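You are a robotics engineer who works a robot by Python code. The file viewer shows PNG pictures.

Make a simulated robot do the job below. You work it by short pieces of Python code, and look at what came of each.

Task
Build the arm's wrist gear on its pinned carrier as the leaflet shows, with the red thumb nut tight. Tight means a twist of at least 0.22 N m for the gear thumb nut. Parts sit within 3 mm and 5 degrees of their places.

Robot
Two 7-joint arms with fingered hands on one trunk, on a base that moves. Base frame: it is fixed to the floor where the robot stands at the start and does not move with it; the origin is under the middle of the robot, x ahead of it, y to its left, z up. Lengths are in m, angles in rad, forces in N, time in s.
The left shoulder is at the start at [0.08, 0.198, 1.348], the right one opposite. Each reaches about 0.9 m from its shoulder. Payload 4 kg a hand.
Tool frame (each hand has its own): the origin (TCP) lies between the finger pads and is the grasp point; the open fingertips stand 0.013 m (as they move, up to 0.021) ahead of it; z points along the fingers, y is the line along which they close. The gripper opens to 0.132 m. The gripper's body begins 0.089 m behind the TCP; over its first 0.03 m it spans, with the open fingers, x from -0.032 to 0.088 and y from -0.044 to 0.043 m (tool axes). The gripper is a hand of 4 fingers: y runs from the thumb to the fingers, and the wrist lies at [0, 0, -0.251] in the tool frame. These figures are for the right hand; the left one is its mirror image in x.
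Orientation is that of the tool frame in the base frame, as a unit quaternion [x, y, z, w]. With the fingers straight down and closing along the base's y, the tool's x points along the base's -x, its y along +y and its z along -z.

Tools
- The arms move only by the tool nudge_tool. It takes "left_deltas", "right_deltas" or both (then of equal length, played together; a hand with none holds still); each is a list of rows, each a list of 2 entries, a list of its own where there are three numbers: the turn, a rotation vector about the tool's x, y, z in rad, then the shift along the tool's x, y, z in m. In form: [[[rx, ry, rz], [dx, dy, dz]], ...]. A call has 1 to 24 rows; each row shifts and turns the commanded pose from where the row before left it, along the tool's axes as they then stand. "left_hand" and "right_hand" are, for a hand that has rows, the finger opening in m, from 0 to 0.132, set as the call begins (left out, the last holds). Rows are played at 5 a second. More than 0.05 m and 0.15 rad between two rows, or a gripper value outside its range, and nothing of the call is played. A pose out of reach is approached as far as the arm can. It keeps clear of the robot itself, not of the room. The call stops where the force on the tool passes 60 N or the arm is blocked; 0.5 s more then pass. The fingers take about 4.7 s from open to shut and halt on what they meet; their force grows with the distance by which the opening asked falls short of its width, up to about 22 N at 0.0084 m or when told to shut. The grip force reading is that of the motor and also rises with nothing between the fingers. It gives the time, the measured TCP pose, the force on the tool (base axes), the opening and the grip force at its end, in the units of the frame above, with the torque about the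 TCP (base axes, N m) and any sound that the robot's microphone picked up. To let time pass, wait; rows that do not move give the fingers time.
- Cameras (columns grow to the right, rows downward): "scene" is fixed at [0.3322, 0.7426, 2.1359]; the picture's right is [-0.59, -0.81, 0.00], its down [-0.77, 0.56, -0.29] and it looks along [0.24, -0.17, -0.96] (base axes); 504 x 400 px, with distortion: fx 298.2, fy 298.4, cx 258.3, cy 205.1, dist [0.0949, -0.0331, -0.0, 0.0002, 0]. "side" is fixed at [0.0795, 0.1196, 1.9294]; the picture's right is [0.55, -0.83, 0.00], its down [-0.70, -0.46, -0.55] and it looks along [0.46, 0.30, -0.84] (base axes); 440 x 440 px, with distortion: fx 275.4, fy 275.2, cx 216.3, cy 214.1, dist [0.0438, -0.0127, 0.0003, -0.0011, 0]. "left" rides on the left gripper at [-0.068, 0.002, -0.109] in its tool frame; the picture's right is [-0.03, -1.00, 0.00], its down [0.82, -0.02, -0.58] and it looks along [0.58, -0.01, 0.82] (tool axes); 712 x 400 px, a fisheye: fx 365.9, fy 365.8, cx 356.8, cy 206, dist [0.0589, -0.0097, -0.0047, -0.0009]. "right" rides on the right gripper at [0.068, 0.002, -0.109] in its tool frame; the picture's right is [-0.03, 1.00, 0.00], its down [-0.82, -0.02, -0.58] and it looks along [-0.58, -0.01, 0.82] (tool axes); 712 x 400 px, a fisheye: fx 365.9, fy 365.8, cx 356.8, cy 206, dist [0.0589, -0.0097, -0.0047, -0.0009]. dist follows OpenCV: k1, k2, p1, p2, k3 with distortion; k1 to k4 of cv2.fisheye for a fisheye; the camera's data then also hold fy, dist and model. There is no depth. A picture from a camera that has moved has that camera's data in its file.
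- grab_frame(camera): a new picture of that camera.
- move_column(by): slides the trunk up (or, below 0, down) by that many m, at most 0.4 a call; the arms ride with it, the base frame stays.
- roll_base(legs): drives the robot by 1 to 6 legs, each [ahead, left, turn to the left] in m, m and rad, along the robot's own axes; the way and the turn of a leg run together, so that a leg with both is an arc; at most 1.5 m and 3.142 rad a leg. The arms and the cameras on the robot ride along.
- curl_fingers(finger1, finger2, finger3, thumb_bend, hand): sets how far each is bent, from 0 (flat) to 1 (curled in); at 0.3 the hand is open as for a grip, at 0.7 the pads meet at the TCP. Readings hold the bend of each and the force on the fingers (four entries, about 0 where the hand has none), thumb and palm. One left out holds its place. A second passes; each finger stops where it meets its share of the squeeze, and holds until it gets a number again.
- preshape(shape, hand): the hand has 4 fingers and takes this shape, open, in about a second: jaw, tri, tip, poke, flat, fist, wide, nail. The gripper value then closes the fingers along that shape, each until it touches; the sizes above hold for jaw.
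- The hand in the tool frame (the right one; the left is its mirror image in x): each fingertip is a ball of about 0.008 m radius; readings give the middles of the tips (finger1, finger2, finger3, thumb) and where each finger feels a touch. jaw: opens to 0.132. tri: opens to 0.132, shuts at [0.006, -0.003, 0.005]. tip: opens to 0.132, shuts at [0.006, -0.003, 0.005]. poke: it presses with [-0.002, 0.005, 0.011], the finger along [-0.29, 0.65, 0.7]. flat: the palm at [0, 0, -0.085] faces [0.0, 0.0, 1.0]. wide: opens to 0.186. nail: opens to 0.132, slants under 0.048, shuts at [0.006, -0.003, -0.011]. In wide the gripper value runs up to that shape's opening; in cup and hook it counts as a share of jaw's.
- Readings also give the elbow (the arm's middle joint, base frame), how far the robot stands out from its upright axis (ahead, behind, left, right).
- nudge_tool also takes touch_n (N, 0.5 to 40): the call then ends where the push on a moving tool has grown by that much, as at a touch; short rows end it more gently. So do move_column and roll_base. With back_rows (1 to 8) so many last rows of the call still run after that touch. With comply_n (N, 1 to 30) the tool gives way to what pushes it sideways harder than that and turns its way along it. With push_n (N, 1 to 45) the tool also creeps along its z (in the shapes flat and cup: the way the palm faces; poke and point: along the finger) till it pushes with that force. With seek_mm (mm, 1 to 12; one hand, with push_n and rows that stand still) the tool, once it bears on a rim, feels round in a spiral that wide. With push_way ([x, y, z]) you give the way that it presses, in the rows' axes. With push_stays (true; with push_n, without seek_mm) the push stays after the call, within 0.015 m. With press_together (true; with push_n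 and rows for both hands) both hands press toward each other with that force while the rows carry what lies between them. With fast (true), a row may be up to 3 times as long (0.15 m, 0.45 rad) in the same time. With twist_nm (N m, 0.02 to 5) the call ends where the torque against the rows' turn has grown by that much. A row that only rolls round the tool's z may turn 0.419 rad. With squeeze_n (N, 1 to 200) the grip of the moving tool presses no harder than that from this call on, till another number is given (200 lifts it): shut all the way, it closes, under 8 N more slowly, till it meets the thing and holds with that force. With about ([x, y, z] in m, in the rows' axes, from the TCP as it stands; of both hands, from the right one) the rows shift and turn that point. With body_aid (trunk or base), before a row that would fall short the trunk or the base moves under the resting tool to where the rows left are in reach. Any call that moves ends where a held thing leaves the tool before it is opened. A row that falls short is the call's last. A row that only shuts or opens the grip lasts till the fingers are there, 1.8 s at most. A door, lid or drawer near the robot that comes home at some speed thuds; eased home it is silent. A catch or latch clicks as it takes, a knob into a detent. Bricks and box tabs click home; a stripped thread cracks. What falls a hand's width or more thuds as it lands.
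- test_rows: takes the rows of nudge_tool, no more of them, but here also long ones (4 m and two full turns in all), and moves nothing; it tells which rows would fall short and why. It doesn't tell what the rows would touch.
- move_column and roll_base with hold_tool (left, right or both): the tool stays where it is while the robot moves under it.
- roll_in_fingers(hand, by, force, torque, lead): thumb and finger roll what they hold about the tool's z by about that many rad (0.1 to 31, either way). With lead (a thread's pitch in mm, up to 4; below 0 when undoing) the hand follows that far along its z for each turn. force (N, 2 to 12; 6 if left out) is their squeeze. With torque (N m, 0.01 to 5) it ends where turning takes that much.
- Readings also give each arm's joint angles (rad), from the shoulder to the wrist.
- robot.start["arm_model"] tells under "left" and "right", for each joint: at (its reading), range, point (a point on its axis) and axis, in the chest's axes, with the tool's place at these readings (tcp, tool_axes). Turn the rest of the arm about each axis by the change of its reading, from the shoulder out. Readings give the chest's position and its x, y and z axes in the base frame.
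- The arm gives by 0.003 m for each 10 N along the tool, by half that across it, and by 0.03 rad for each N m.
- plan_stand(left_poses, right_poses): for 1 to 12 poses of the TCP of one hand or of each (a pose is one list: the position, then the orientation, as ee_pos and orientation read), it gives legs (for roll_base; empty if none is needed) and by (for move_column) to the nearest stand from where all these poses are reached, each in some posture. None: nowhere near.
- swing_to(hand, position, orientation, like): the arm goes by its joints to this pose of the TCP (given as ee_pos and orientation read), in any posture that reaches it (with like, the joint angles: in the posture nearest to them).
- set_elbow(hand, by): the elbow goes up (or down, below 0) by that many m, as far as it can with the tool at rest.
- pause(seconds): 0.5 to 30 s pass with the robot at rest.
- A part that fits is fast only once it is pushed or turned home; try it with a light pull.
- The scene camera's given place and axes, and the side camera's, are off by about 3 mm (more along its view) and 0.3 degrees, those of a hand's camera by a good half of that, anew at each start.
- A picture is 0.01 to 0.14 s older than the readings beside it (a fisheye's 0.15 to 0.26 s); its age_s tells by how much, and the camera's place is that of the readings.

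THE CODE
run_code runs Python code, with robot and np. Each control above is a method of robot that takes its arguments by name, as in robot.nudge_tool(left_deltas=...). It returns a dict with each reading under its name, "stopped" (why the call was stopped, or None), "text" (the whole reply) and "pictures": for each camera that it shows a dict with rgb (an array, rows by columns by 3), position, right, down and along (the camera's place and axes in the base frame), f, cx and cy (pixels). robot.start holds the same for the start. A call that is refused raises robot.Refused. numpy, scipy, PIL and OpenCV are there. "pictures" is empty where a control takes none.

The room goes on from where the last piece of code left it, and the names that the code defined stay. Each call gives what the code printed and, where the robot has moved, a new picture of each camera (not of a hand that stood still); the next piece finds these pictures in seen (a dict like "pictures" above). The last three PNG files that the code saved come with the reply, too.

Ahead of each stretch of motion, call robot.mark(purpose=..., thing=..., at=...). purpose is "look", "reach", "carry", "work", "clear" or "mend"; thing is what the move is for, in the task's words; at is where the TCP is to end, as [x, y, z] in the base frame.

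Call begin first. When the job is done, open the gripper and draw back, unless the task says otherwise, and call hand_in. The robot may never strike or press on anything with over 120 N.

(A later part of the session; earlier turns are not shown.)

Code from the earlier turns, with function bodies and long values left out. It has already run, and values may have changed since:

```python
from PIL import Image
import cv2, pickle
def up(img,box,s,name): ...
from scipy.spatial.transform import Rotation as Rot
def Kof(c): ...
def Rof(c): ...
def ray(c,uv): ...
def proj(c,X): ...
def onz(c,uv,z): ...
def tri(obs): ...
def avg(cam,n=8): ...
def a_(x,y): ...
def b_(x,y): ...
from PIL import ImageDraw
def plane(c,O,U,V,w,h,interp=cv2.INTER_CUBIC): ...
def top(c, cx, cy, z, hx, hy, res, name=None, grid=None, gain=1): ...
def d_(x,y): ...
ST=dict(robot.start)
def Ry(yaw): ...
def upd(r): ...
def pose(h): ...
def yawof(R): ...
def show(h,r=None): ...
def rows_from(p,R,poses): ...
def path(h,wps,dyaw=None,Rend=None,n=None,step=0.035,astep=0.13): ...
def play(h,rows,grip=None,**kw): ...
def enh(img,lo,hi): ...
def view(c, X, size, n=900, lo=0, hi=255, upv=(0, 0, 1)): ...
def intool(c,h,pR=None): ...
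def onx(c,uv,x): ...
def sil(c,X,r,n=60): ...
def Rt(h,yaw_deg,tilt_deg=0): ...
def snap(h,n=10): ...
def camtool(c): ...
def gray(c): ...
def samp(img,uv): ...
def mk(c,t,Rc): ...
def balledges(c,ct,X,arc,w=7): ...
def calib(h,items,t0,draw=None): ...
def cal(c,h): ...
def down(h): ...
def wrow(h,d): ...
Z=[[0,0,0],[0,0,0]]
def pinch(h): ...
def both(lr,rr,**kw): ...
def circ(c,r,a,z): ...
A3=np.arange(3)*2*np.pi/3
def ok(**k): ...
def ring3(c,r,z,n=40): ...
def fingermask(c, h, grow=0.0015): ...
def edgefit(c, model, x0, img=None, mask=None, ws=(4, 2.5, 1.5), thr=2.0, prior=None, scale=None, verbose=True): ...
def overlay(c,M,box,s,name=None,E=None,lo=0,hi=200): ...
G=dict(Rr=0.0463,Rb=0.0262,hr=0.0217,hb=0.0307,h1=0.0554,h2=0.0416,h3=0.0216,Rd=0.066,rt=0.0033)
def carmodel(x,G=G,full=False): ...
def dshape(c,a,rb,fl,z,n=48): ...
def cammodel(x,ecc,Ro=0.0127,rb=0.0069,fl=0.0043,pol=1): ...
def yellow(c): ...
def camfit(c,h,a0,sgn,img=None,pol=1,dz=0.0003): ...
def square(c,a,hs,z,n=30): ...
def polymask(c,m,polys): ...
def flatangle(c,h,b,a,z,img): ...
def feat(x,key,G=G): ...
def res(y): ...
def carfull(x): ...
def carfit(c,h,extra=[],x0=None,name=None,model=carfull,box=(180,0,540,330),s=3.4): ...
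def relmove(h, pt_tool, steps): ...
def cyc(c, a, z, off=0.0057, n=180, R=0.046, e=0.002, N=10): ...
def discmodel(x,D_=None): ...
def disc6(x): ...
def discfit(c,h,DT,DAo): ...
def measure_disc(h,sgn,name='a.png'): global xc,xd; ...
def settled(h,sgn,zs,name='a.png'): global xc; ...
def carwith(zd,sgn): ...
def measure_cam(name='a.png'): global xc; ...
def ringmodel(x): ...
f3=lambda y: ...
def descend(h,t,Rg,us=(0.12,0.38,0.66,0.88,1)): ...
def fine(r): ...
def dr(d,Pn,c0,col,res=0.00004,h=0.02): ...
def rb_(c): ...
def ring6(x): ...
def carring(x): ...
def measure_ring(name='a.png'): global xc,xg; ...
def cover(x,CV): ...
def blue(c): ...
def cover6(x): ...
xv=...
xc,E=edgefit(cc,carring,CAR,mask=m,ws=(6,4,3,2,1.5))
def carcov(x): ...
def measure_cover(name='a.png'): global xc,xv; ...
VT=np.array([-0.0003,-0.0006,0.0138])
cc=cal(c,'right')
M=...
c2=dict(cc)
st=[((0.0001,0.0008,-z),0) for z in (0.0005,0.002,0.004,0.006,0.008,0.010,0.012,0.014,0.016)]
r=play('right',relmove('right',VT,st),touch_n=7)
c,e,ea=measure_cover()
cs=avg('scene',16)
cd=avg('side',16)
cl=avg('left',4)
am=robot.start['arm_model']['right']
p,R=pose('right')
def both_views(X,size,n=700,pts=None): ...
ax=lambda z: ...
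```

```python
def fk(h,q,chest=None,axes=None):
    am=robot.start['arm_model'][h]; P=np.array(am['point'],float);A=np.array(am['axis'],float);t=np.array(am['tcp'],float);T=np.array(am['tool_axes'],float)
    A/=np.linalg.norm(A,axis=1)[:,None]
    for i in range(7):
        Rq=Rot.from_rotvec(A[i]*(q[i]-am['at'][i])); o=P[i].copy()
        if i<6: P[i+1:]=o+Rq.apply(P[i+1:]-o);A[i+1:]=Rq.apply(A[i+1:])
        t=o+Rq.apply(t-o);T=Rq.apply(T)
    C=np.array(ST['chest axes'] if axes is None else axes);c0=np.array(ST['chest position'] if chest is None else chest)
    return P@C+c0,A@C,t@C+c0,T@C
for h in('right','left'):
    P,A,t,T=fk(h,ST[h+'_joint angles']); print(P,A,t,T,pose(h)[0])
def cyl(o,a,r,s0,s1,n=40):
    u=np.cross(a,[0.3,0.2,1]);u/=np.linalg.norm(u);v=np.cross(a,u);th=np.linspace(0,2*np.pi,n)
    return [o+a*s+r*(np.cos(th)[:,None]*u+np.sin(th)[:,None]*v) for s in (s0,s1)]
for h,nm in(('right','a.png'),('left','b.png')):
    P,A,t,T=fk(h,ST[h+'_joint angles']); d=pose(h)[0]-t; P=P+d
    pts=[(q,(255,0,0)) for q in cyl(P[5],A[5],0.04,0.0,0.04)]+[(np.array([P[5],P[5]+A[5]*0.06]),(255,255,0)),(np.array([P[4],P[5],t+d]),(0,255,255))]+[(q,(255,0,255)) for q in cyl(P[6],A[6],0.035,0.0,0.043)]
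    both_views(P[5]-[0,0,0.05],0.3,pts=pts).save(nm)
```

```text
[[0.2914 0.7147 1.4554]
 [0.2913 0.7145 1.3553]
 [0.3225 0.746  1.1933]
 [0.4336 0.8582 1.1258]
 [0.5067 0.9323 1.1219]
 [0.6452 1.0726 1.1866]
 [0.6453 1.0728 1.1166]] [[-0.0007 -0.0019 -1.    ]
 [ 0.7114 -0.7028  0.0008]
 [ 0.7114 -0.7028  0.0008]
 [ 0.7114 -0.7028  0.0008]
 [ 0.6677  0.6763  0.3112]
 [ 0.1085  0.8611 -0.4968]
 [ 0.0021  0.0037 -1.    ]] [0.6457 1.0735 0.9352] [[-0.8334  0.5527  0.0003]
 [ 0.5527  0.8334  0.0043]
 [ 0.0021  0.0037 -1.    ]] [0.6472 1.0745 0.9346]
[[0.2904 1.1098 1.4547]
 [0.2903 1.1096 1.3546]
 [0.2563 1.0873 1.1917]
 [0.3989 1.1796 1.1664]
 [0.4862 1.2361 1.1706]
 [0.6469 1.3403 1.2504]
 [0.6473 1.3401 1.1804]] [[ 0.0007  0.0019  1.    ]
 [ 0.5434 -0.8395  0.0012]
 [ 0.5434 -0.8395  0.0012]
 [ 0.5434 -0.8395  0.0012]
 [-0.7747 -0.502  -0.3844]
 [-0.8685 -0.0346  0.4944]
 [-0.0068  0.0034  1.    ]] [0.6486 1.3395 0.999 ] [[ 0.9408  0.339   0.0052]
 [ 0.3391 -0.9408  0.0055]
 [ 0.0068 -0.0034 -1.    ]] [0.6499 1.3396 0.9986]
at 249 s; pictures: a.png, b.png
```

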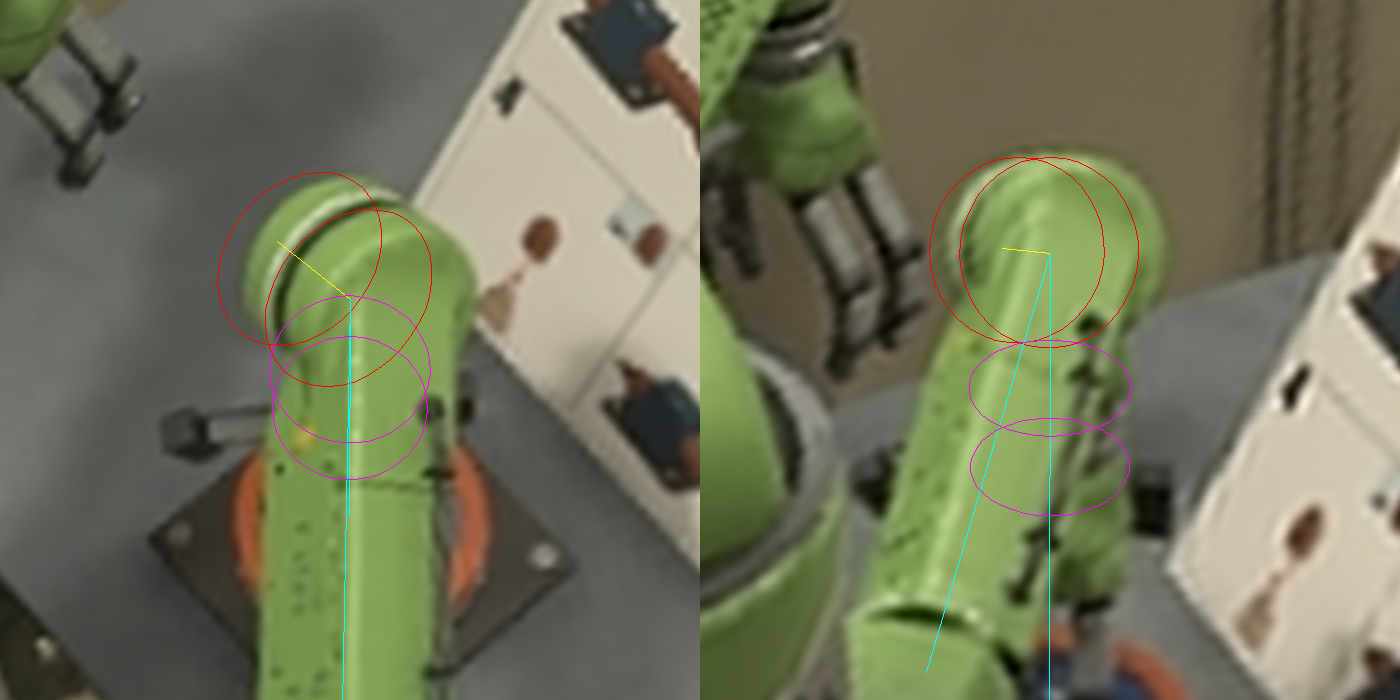

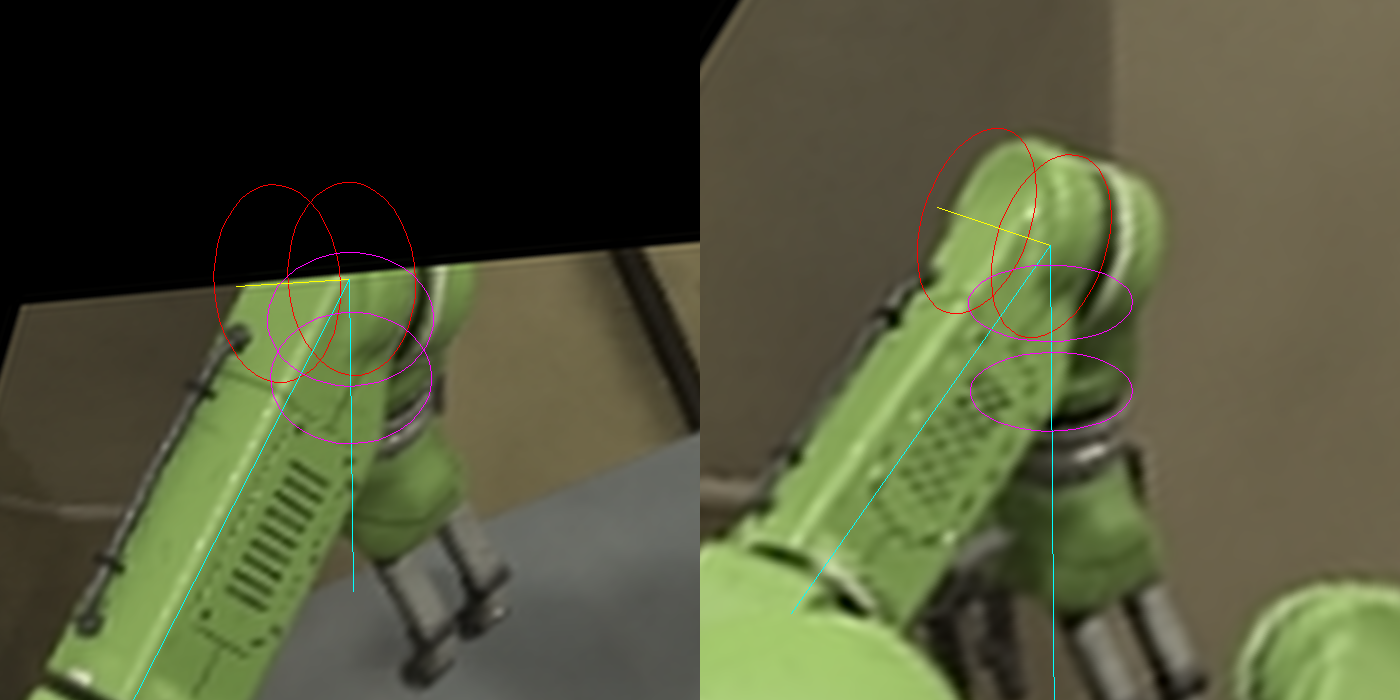

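```python
p,R=pose('right')
rows=path('right',[[p[0],p[1],0.965],[0.648,1.06,1.005],[0.675,0.92,1.05],[0.725,0.77,1.065],[0.765,0.712,1.065]],Rend=Rt('right',0))
ok(right_deltas=rows); print(len(rows))
robot.mark(purpose='clear',thing='blue cover',at=[0.647,1.074,0.99])
r=play('right',[Z],grip=0.034); fine(r); show('right',r)
robot.mark(purpose='reach',thing='red thumb nut',at=[0.868,0.718,0.875])
r=play('right',rows); show('right',r); fine(r)
N1=snap('right',12)
```

```text
15
t 250.6 stop None right p [0.6478 1.0734 0.9346] yaw -33.6 z [ 0.0037  0.0052 -1.    ]
  F [0.7, -1.9, 2.6] T [-0.01, -0.06, -0.05] w 0.0355 gf 0.1 ff [0.0, 3.7, 0.0, 0.0, 0.0, 0.0]
  tips [[0.0182, 0.025, 0.0043], [-0.0181, 0.0231, 0.0044], [-0.0182, -0.0261, 0.0043], [0.018, -0.0275, 0.0041]] bend [0.6, 0.61, 0.59, 0.59]
  q [-0.791, 0.265, 0.691, 0.935, 2.224, 2.41, 2.032] elbow [0.4332, 0.8569, 1.1258] chest [0.2121, 0.9116, 1.3547]
  | right_touch: [-, [-0.0149, 0.0221, 0.013], -, -]
  | right joints allow a turn about the tool's z of: [1.047, -5.236]
t 254.7 stop None right p [0.7664 0.7116 1.0636] yaw 0.3 z [ 0.    -0.002 -1.   ]
  F [-1.0, -0.3, -0.2] T [0.0, -0.01, 0.0] w 0.035 gf 0.1 ff [0.1, 0.0, 0.1, 0.0, 0.1, 0.0]
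  tips [[0.0182, 0.025, 0.0043], [-0.0175, 0.0249, 0.0052], [-0.0178, -0.0258, 0.0054], [0.0181, -0.0252, 0.0046]] bend [0.6, 0.6, 0.6, 0.59]
  q [0.003, 0.07, 1.475, 0.456, 2.021, 2.665, 0.447] elbow [0.4704, 0.7144, 1.2198] chest [0.2129, 0.9105, 1.3578]
  | right joints allow a turn about the tool's z of: [2.618, -3.491]
at 255 s; pictures: scene, right, side
```

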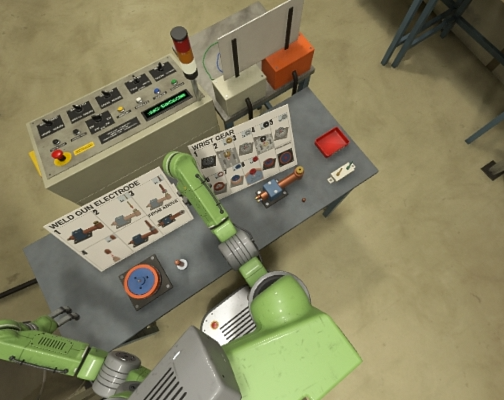

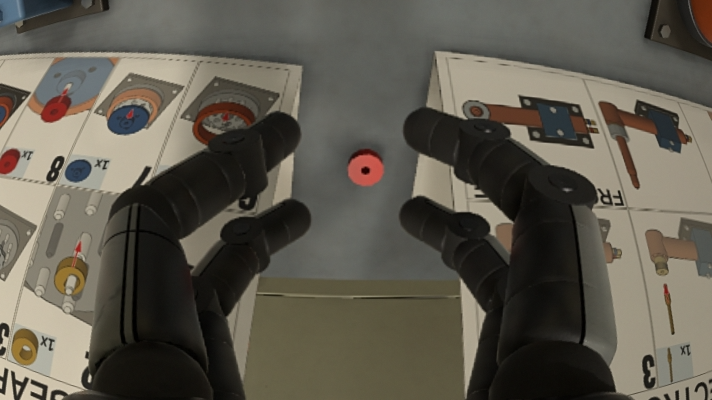

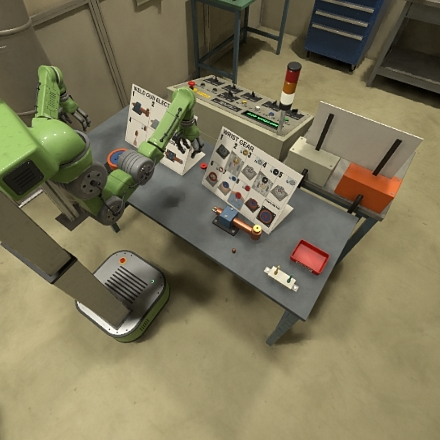

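```python
cN1=cal(N1,'right'); cs=avg('scene',16); cd=avg('side',16)
overlay(cN1,[],(220,30,500,400),3.2,'a.png')
overlay(cN1,[],(335,135,395,195),15,'b.png',hi=255)
p,R=pose('right')
im,to,back=view(cd,p+[0,0,0.12],0.36,1000); im.save('c.png')
print(onz(cN1,[365.5,170],0.874))
```

```text
[0.8686 0.7183 0.874 ]
at 255 s; pictures: a.png, b.png, c.png
```

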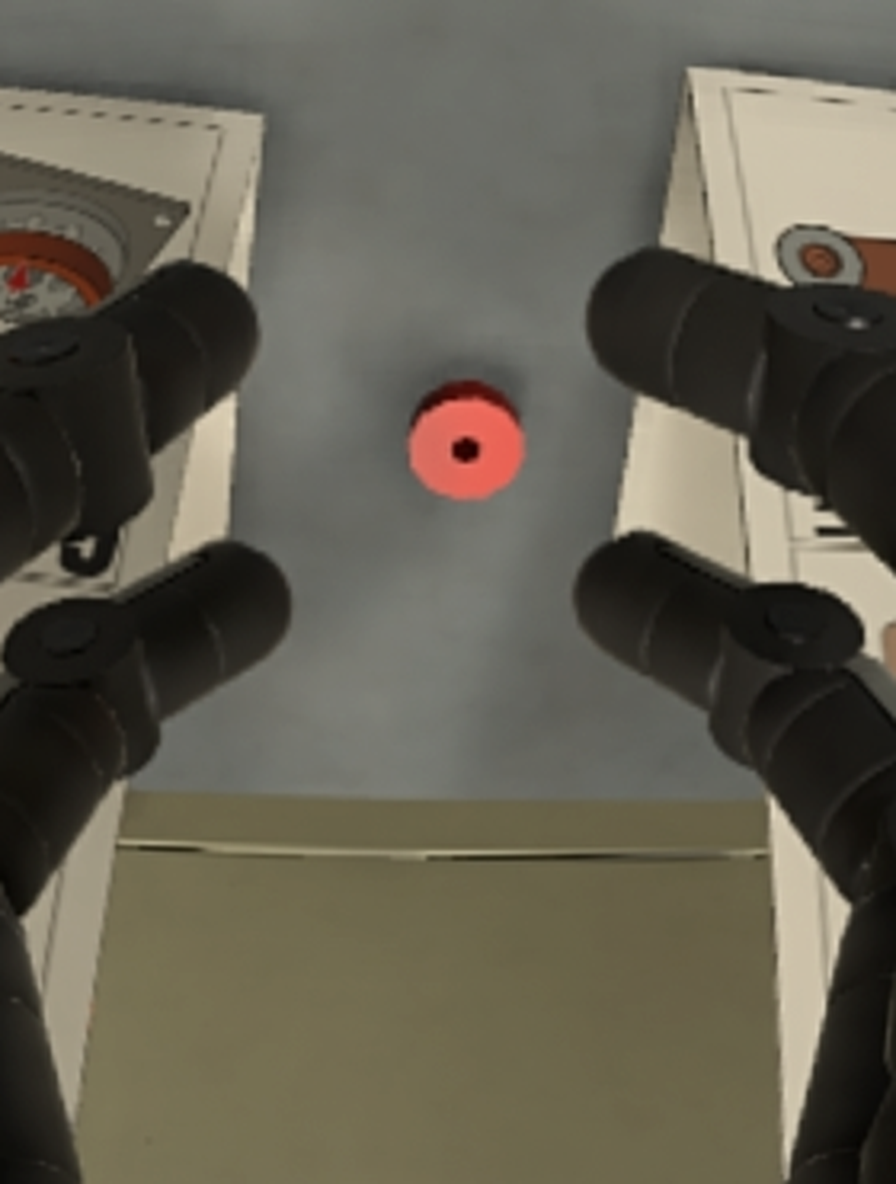

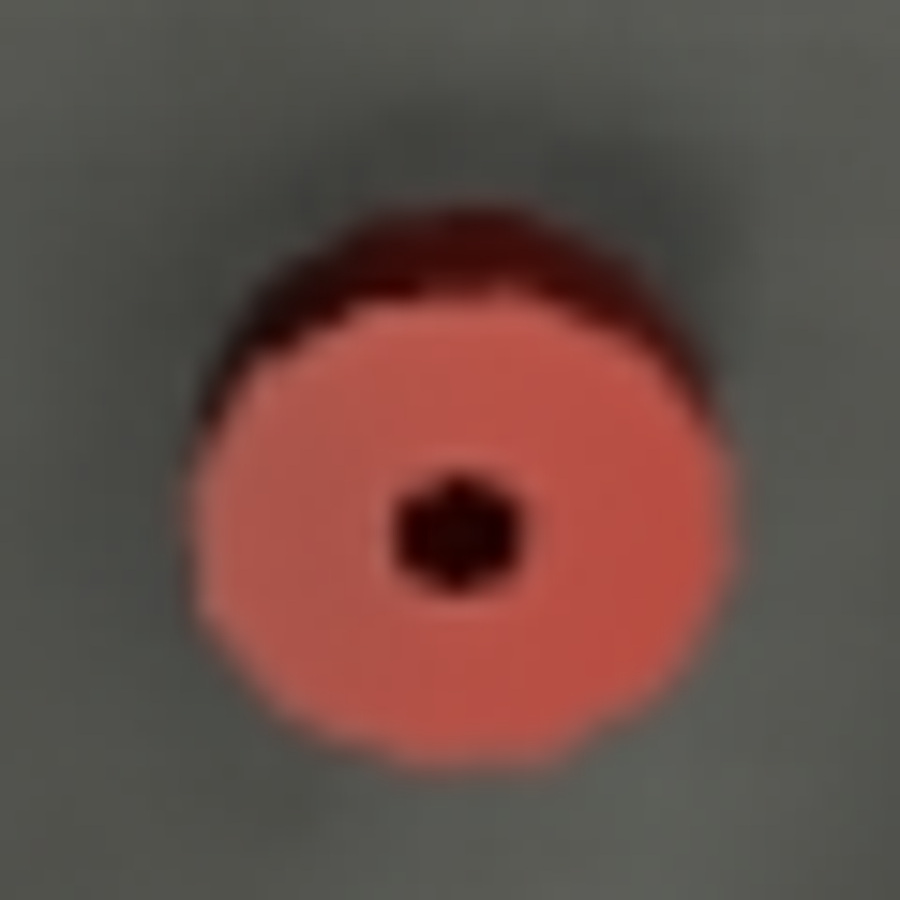

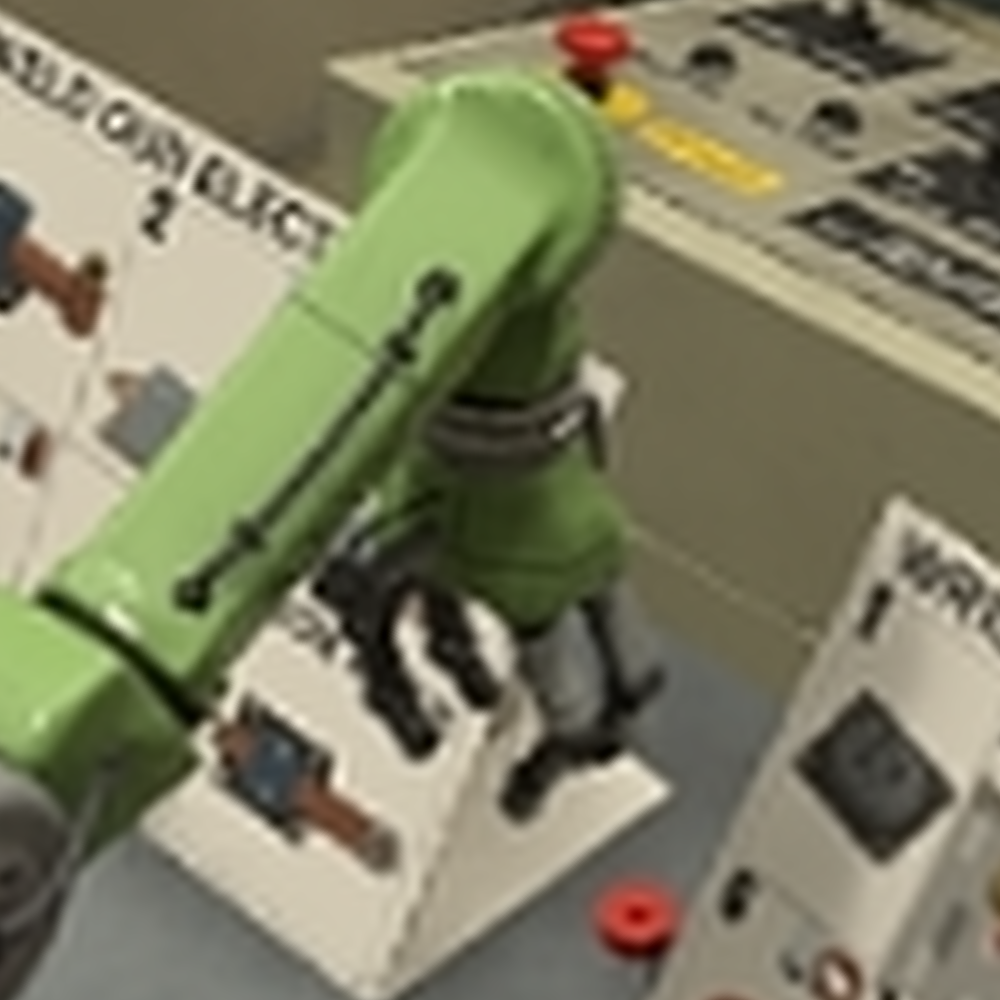

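```python
def px(x,y): return np.array([220+x/3.2-.5,30+y/3.2-.5])
def onleaf(uv,a,b):
    d=ray(cN1,uv)[0];o=np.array(cN1['position']);k=(b[0]-a[0])/(b[2]-a[2])
    t=(a[0]+k*(o[2]-a[2])-o[0])/(d[0]-k*d[2]); return o+t*d
Wa,Wb=np.array([0.765,0.777,0.865]),np.array([0.915,0.77,1.13]);Ga,Gb=np.array([0.774,0.665,0.865]),np.array([0.921,0.639,1.13])
print('corner',onz(cN1,px(688,70),0.864),onz(cN1,px(265,115),0.864))
for q in[(688,70),(712,255),(745,450),(748,570),(768,810),(786,1170)]: print('W',onleaf(px(*q),Wa,Wb))
for q in[(660,245),(636,400),(615,530)]: print('Wbase',onz(cN1,px(*q),0.862))
for q in[(265,115),(228,270),(195,420),(168,550),(128,790),(78,1150)]: print('G',onleaf(px(*q),Ga,Gb))
for q in[(250,270),(237,400),(230,535)]: print('Gbase',onz(cN1,px(*q),0.862))
def red(c):
    a=c['rgb'].astype(float); return a[...,0]-0.5*(a[...,1]+a[...,2])
def nutmodel(x,Rn=0.017,hn=0.014,rh=0.0041):
    return [(ring3(x[:2],Rn,x[2],60),1),(ring3(x[:2],rh,x[2],20),-1)]
x,E=edgefit(cN1,lambda x:nutmodel([x[0],x[1],0.874],x[2],rh=x[3]),[0.8686,0.7183,0.017,0.0041],img=cN1['rgb'][...,0].astype(float))
m=fingermask(N1,'right',0.0); im=N1['rgb'].copy(); im=np.clip((im/200.)**0.6*255,0,255).astype(np.uint8); im=cv2.resize(im,None,fx=2,fy=2,interpolation=cv2.INTER_CUBIC)
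cn,_=cv2.findContours(cv2.resize(m,None,fx=2,fy=2,interpolation=cv2.INTER_NEAREST),cv2.RETR_LIST,cv2.CHAIN_APPROX_NONE); cv2.drawContours(im,cn,-1,(0,255,0),1); Image.fromarray(im).save('a.png')
```

```text
corner [0.7592 0.7772 0.864 ] [0.7703 0.6657 0.864 ]
W [0.7606 0.7786 0.8572]
W [0.793  0.7757 0.9144]
W [0.8194 0.7761 0.961 ]
W [0.8332 0.7732 0.9854]
W [0.8574 0.7719 1.0283]
W [0.8897 0.7704 1.0853]
Wbase [0.8096 0.7731 0.862 ]
Wbase [0.8589 0.7694 0.862 ]
Wbase [0.9058 0.766  0.862 ]
G [0.7713 0.6651 0.8601]
G [0.7978 0.6604 0.9078]
G [0.8187 0.6567 0.9456]
G [0.8344 0.6538 0.9738]
G [0.8596 0.6501 1.0192]
G [0.8929 0.6448 1.0793]
Gbase [0.8154 0.6575 0.862 ]
Gbase [0.8568 0.6495 0.862 ]
Gbase [0.9057 0.6417 0.862 ]
fit [0.8688 0.718  0.017  0.0041] sd [0.0001 0.0001 0.0001 0.0001] n 80 / 80 med 0.197
at 255 s; pictures: a.png
```

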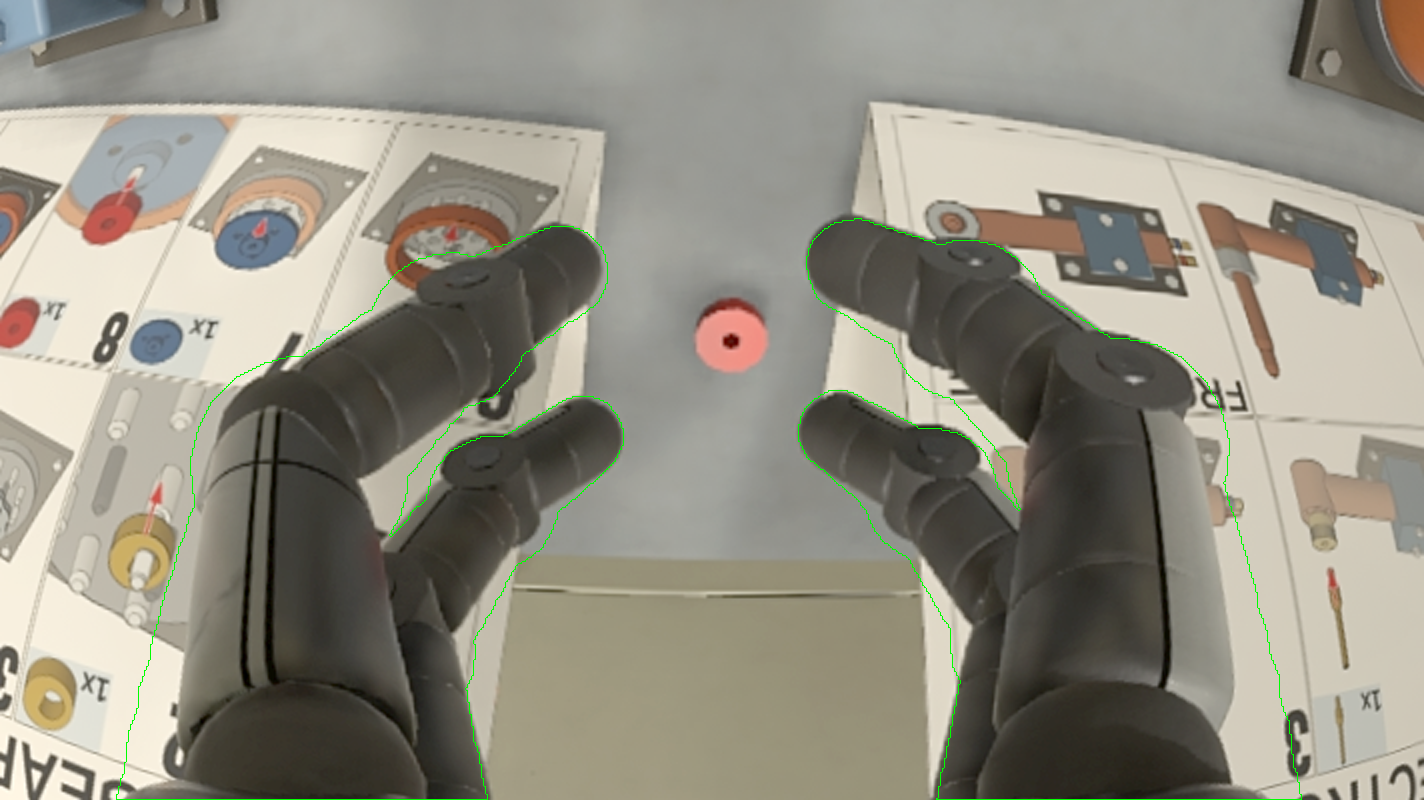

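```python
def onvert(uv,x0,y0,k):
    d=ray(cN1,uv)[0];o=np.array(cN1['position']); t=(y0+k*(o[0]-x0)-o[1])/(d[1]-k*d[0]); return o+t*d
for q in[(712,255),(745,450),(748,570),(768,810),(786,1170)]: print('W',onvert(px(*q),0.7592,0.7772,-0.077))
for q in[(228,270),(195,420),(168,550),(128,790),(78,1150)]: print('G',onvert(px(*q),0.7703,0.6657,-0.18))
LE=[(np.array([0.7592,0.7772,0.864]),np.array([0.909,0.7657,1.135]),np.array([0.077,1,0])),(np.array([0.7703,0.6657,0.864]),np.array([0.919,0.639,1.135]),np.array([-0.18,-1,0]))]
def dleaf(X):
    out=[]
    for a,b,w in LE:
        u=(b-a);L=np.linalg.norm(u);u=u/L;w=w-u*(w@u);w=w/np.linalg.norm(w);Y=X-a
        Q=np.clip(Y@u,0,L)[:,None]*u+np.clip(Y@w,0,0.4)[:,None]*w; out.append(np.linalg.norm(Y-Q,axis=1))
    return np.array(out)
def handballs(op):
    y=op/2+0.008;B=[]
    for sx in(-1,1):
        for sg in(-1,1):
            X=np.array([sx*0.018,sg*y,0.005]);k1=np.array([X[0],sg*np.interp(y,[0.005,0.027,0.074],[0.0225,0.041,0.071]),-0.015]);k2=np.array([X[0],sg*np.interp(y,[0.005,0.027,0.074],[0.037,0.049,0.060]),-0.048]);k3=np.array([X[0],sg*0.031,-0.092])
            for a,b,ra,rb in((X,k1,0.008,0.011),(k1,k2,0.011,0.0125),(k2,k3,0.0125,0.012)):
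                for u in np.linspace(0,1,6): B.append(np.r_[a+(b-a)*u,ra+(rb-ra)*u,0])
            for z in(-0.097,-0.11):
                for xx in(0.0,0.011,0.022): B.append([sx*xx,sg*0.034,z,0.01,1])
    for z in np.linspace(-0.12,-0.23,12): B.append([0,0,z,0.037,2])
    B.append([0,0,-0.251,0.053,3]); B.append([0.07,0,-0.109,0.02,4])
    return np.array(B)
def clear_(p,R,op):
    B=handballs(op);d=dleaf(p+R.apply(B[:,:3]))-B[:,3]
    return np.array([[d[j][B[:,4]==k].min() for k in range(4)] for j in(0,1)]).ravel()
def lean(ax,ay,yaw=0): return Rot.from_rotvec(np.radians([ay,-ax,0]))*Rt('right',yaw)
NUT=np.array([0.8688,0.718,0.8745])
for ax_,ay_,yw in[(0,0,0),(0,0,-7),(1.5,1.5,-7),(2,2,-7),(1.5,2.5,-7),(3,3,-7)]:
    R=lean(ax_,ay_,yw); print(ax_,ay_,yw,R.apply([0,0,-0.251]),(clear_(NUT,R,0.03)*1000).round(1))
```

```text
W [0.7914 0.7747 0.9187]
W [0.8133 0.773  0.9716]
W [0.8298 0.7718 0.9901]
W [0.8523 0.77   1.0329]
W [0.881  0.7678 1.0893]
G [0.7967 0.661  0.9107]
G [0.8176 0.6572 0.9476]
G [0.8329 0.6544 0.976 ]
G [0.8619 0.6492 1.017 ]
G [0.8998 0.6424 1.076 ]
0 0 0 [0.    0.    0.251] [26.4 16.9 13.7  4.5 26.1 21.8 31.9 32.5]
0 0 -7 [0.    0.    0.251] [28.1 18.  13.7  4.5 25.1 23.7 31.9 32.5]
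1.5 1.5 -7 [-0.0066 -0.0066  0.2508] [27.5 18.  18.8 13.2 23.  20.4 27.5 29.5]
2 2 -7 [-0.0088 -0.0088  0.2507] [27.4 18.1 20.4 16.1 22.2 19.3 26.  28.7]
1.5 2.5 -7 [-0.0066 -0.0109  0.2507] [28.3 19.2 21.9 16.9 22.1 18.5 24.9 25.8]
3 3 -7 [-0.0131 -0.0131  0.2503] [27.3 18.5 23.4 21.8 20.6 17.2 23.2 27.2]
at 255 s; pictures: none, as the robot has not moved
```

```python
RN=lean(1.2,2.0,-7)
def poses_of(h,rows):
    p,R=pose(h);out=[]
    for w,d in rows: p=p+R.apply(d);R=R*Rot.from_rotvec(w);out.append((p,R))
    return out
rows=path('right',[[0.81,0.7125,1.035],[0.846,0.712,0.99],[0.864,0.7135,0.945],[0.8685,0.717,0.908]],Rend=RN,n=14)
for i,(p,R) in enumerate(poses_of('right',rows)):
    op=max(0.001,0.035-0.028*0.2*(i+1)); print(i,p,round(op,3),(clear_(p,R,op)*1000).round(0))
p,R=poses_of('right',rows)[-1]; print((clear_(p,R,0.032)*1000).round(0))
ok(right_deltas=rows+rows_from(p,R,[(NUT,RN)]))
```

```text
0 [0.7722 0.7118 1.0607] 0.029 [ 66. 104. 115. 177.  76. 115. 129. 188.]
1 [0.7835 0.7121 1.0545] 0.024 [ 55.  91. 103. 166.  66. 103. 118. 177.]
2 [0.7967 0.7124 1.0457] 0.018 [ 42.  75.  89. 152.  53.  89. 104. 163.]
3 [0.8088 0.7125 1.0361] 0.013 [ 30.  61.  76. 138.  41.  75.  91. 149.]
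4 [0.82   0.7124 1.0253] 0.007 [ 22.  47.  63. 124.  32.  61.  78. 134.]
5 [0.8305 0.7122 1.0131] 0.001 [ 13.  34.  52. 109.  24.  48.  66. 119.]
6 [0.8399 0.7121 1.0001] 0.001 [  8.  23.  42.  95.  14.  36.  55. 105.]
7 [0.8478 0.712  0.9867] 0.001 [11. 17. 34. 81.  9. 26. 45. 91.]
8 [0.8548 0.7123 0.9725] 0.001 [ 8. 16. 28. 68. 12. 20. 37. 77.]
9 [0.8607 0.7129 0.9575] 0.001 [ 8. 15. 24. 55. 11. 18. 31. 64.]
10 [0.8645 0.7136 0.9424] 0.001 [11. 14. 22. 43. 10. 18. 28. 54.]
11 [0.867  0.7149 0.927 ] 0.001 [14. 12. 21. 33. 13. 18. 26. 45.]
12 [0.8683 0.7163 0.9144] 0.001 [16. 11. 21. 27. 16. 19. 26. 40.]
13 [0.8685 0.717  0.908 ] 0.001 [17. 11. 20. 24. 18. 20. 26. 38.]
[17. 11. 20. 24. 13. 20. 26. 38.]
at 255 s; pictures: scene, side
```

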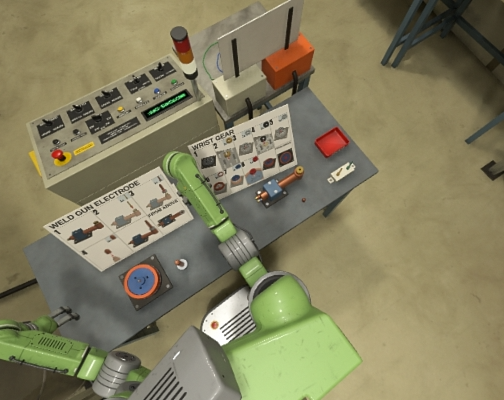

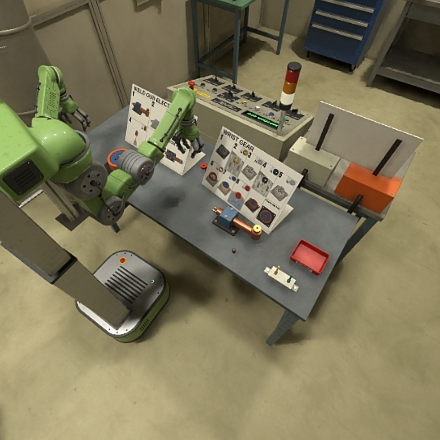

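```python
robot.mark(purpose='reach',thing='red thumb nut',at=NUT.tolist())
rows=path('right',[[0.81,0.712,1.035],[0.846,0.7115,0.99],[0.862,0.713,0.952],[0.8675,0.715,0.925]],Rend=RN,n=13)
r=play('right',rows,grip=0.002); show('right',r); fine(r)
p,R=pose('right'); print((clear_(p,R,0.002)*1000).round(0))
assert np.linalg.norm(ST['right_ft_force'])<2.5 and clear_(p,R,0.002).min()>0.005
rows=path('right',[[0.8688,0.7178,0.897]],Rend=RN,n=5)
r=play('right',rows,grip=0.032); show('right',r); fine(r)
N2=snap('right',12); cN2=cal(N2,'right')
xn,E=edgefit(cN2,nutmodel,[0.8688,0.718,0.874],img=cN2['rgb'][...,0].astype(float),mask=fingermask(N2,'right',0.0005),ws=(7,4,2,1.5))
overlay(cN2,nutmodel(xn)+[(ring3(xn[:2],0.017,0.860),0)],(260,60,460,260),5,'a.png',E,hi=255)
```

```text
t 257.8 stop None right p [0.868  0.7157 0.9258] yaw -7.2 z [ 0.0186  0.0409 -0.999 ]
  F [0.1, 0.6, -0.3] T [0.0, -0.03, 0.0] w 0.0001 gf 3.1 ff [0.1, 0.1, 0.1, 0.0, 0.0, 0.1]
  tips [[0.0177, 0.0056, 0.0054], [-0.0186, 0.0056, 0.0049], [-0.0175, -0.0066, 0.0048], [0.0176, -0.006, 0.0055]] bend [0.71, 0.71, 0.71, 0.7]
  q [0.016, 0.607, 0.506, 0.572, 2.492, 2.053, 0.997] elbow [0.5521, 0.7089, 1.1795] chest [0.2136, 0.9102, 1.3573]
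  | right joints allow a turn about the tool's z of: [2.094, -4.014]
[14. 12. 22. 33. 14. 18. 26. 43.]
t 259.3 stop None right p [0.869  0.7187 0.8968] yaw -7.2 z [ 0.0222  0.0347 -0.9992]
  F [1.0, 1.3, 0.4] T [0.0, -0.03, -0.01] w 0.0319 gf 0.0 ff [0.0, 0.0, 0.1, 0.1, 0.1, 0.0]
  tips [[0.0173, 0.0239, 0.0043], [-0.0184, 0.0237, 0.0049], [-0.0182, -0.0237, 0.0052], [0.0179, -0.0236, 0.0048]] bend [0.6, 0.61, 0.6, 0.61]
  q [0.009, 0.627, 0.424, 0.572, 2.541, 1.95, 1.056] elbow [0.5532, 0.7123, 1.1694] chest [0.2136, 0.9103, 1.3573]
  | right joints allow a turn about the tool's z of: [1.92, -4.189]
fit [0.8691 0.7198 0.8739] sd [0.0002 0.0001 0.0003] n 80 / 80 med 0.295
at 259 s; pictures: scene, right, side, a.png
```

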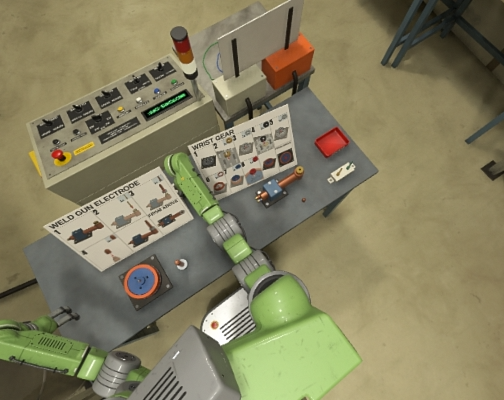

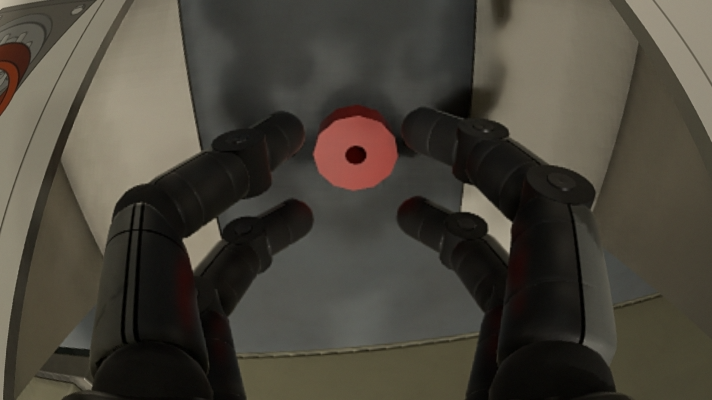

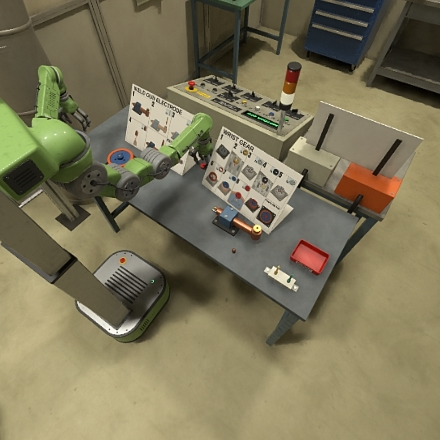

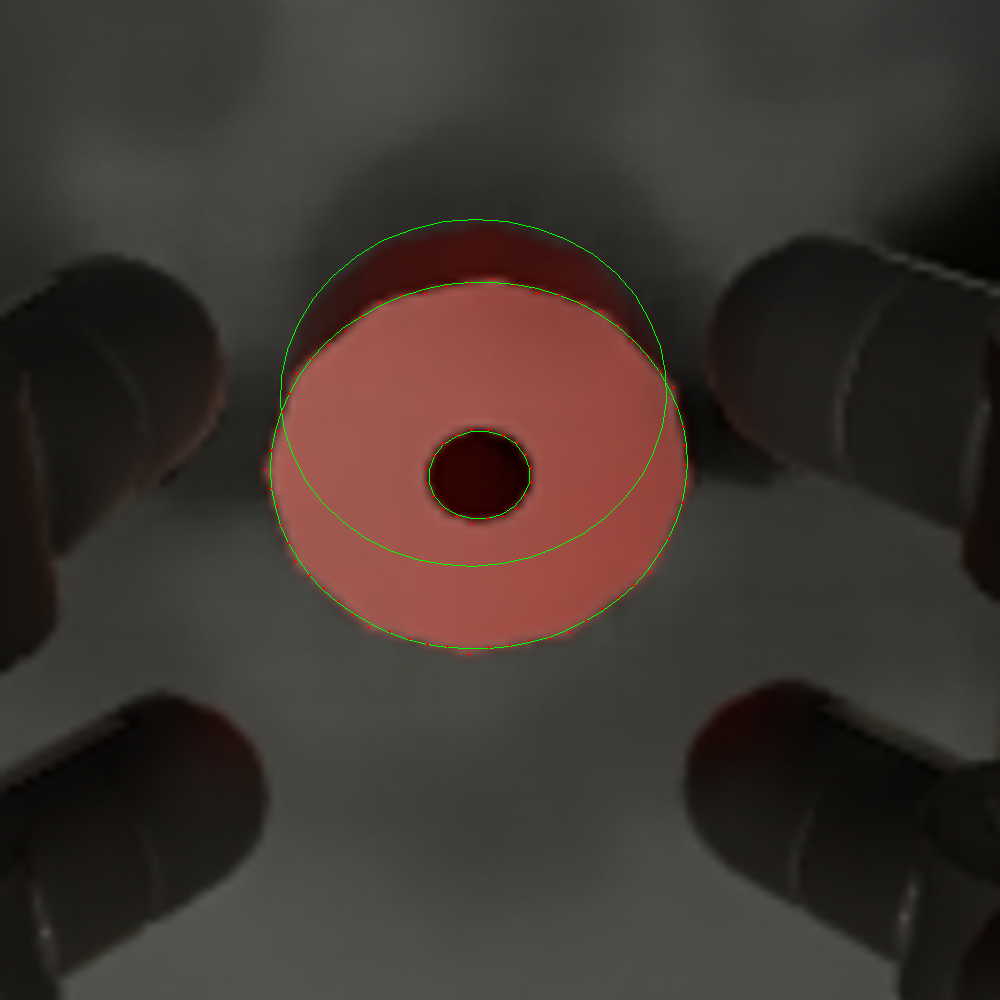

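```python
r=play('right',descend('right',np.array([0.869,0.7192,0.8745]),pose('right')[1]),touch_n=2.5); show('right',r)
N3=snap('right',12); cN3=cal(N3,'right')
xn,E=edgefit(cN3,nutmodel,xn,img=cN3['rgb'][...,0].astype(float),mask=fingermask(N3,'right',0.0005),ws=(7,4,2,1.5))
p,R=N3['pose']; print('in tool',R.inv().apply(xn-p))
overlay(cN3,nutmodel(xn)+[(ring3(xn[:2],0.017,xn[2]-0.013),0)],(260,60,460,260),5,'a.png',E,hi=255)
```

```text
t 261.2 stop stopped in row 5 (right hand): the force on the tool changed by as much as was asked; the commanded pose now lies on the row's line, as far along as the tool got right p [0.8682 0.7187 0.876 ] yaw -7.2 z [ 0.0222  0.0347 -0.9992]
  F [0.1, -0.9, 0.8] T [-0.02, 0.03, 0.02] w 0.0319 gf 0.0 ff [0.1, 0.1, 0.0, 0.0, 0.5, 0.1]
  tips [[0.0173, 0.0239, 0.0043], [-0.0184, 0.0237, 0.0049], [-0.0182, -0.0237, 0.0052], [0.0179, -0.0236, 0.0048]] bend [0.6, 0.61, 0.61, 0.61]
  q [0.007, 0.654, 0.356, 0.559, 2.58, 1.871, 1.094] elbow [0.5536, 0.7087, 1.1663] chest [0.2137, 0.9103, 1.3573]
  | right_touch: [-, -, -, [0.023, -0.0262, 0.0143]]
  | right joints allow a turn about the tool's z of: [1.92, -4.189]
  | stopped in row 5 (right hand): the force on the tool changed by as much as was asked; the commanded pose now lies on the row's line, as far along as the tool got
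fit [0.8689 0.7188 0.8746] sd [0.0002 0.0001 0.0003] n 79 / 80 med 0.331
in tool [-0.0007  0.0001  0.0014]
at 261 s; pictures: scene, right, side, a.png
```

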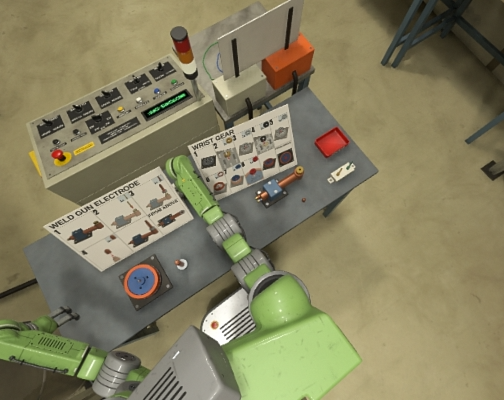

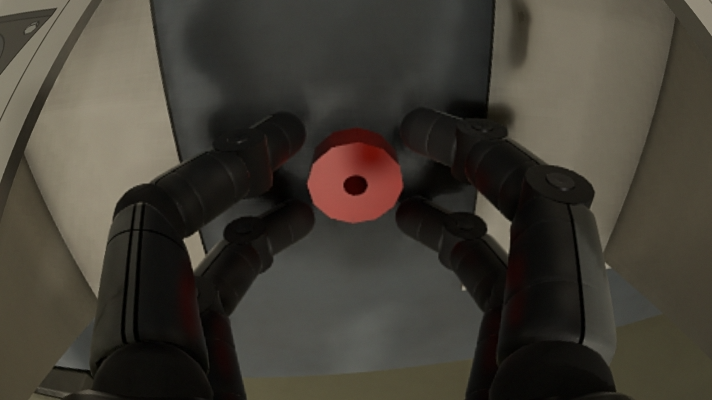

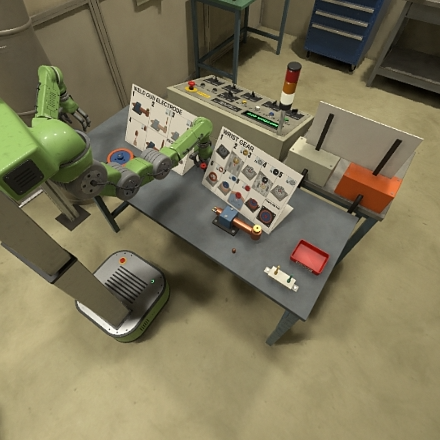

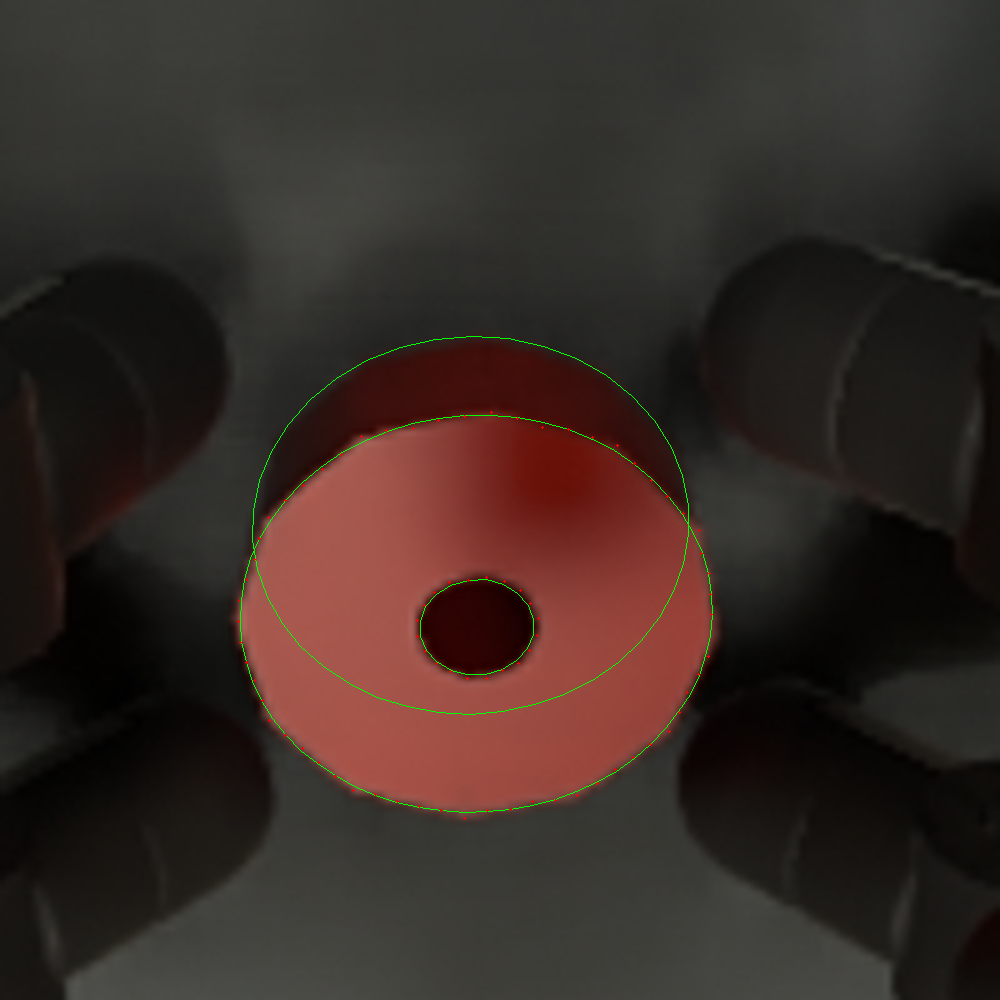

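```python
r=play('right',[Z],grip=0.0,squeeze_n=9); show('right',r)
def poly12(x,Rc=0.01738):
    th=x[3]+np.arange(13)*np.pi/6; V=np.c_[np.cos(th),np.sin(th),0*th]*Rc
    return np.vstack([V[i]+(V[i+1]-V[i])*u for i in range(12) for u in (0.1,0.3,0.5,0.7,0.9)])
def nut6(x,hn=0.0125):
    Rq=Rot.from_rotvec([x[4],x[5],0]); return [(Rq.apply(poly12(x))+x[:3],1),(Rq.apply(ring3((0,0),0.0041,0,20))+x[:3],-1)]
best=None
for a in np.radians([0,10,20]):
    x,E=edgefit(cN3,lambda x:nut6(np.r_[x,0,0]),np.r_[xn,a],img=cN3['rgb'][...,0].astype(float),ws=(3,2,1.5))
xn6,E=edgefit(cN3,nut6,np.r_[x,0,0],img=cN3['rgb'][...,0].astype(float),ws=(2,1.5))
N4=snap('right',12); cN4=cal(N4,'right')
x4,E=edgefit(cN4,nut6,xn6,img=cN4['rgb'][...,0].astype(float),mask=fingermask(N4,'right',-0.0005),ws=(4,2,1.5))
p,R=N4['pose']; print('in tool',R.inv().apply(x4[:3]-p))
overlay(cN4,nut6(x4),(260,60,460,260),5,'a.png',E,hi=255)
```

```text
t 263.6 stop None right p [0.866  0.7176 0.8766] yaw -7.2 z [ 0.0222  0.0347 -0.9992]
  F [-0.3, -0.7, 0.6] T [-0.03, -0.02, -0.02] w 0.009 gf 6.4 ff [5.7, 4.7, 9.7, 0.0, 6.1, 0.1]
  tips [[0.0176, 0.0077, 0.0039], [-0.0178, 0.0132, 0.004], [-0.0179, -0.0142, 0.0053], [0.0195, -0.0085, 0.0024]] bend [0.7, 0.68, 0.67, 0.68]
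  q [0.009, 0.646, 0.365, 0.564, 2.578, 1.876, 1.091] elbow [0.5532, 0.7129, 1.1628] chest [0.2136, 0.9103, 1.3573]
  | right_touch: [[0.0139, 0.0041, 0.0038], [-0.0145, 0.0072, 0.0039], [-0.014, -0.0113, 0.0035], [0.0136, -0.0069, 0.0032]]
  | right joints allow a turn about the tool's z of: [1.92, -4.189]
fit [ 0.8684  0.7188  0.8754 -0.1839] sd [0.0002 0.     0.0003 0.0214] n 79 / 80 med 0.255
fit [0.8687 0.7188 0.875  0.3166] sd [0.0001 0.     0.0002 0.0192] n 80 / 80 med 0.214
fit [0.8688 0.7188 0.8749 0.3095] sd [0.0001 0.     0.0002 0.0177] n 80 / 80 med 0.192
fit [ 0.8688  0.7188  0.8748  0.3115 -0.0037 -0.0008] sd [0.0002 0.     0.0003 0.0173 0.0064 0.0075] n 80 / 80 med 0.188
fit [ 0.8727  0.716   0.8695  0.5821 -0.0431 -0.0685] sd [0.0006 0.0001 0.001  0.0382 0.0275 0.019 ] n 29 / 80 med 0.215
in tool [-0.0067 -0.001   0.0072]
at 264 s; pictures: scene, right, side, a.png
```

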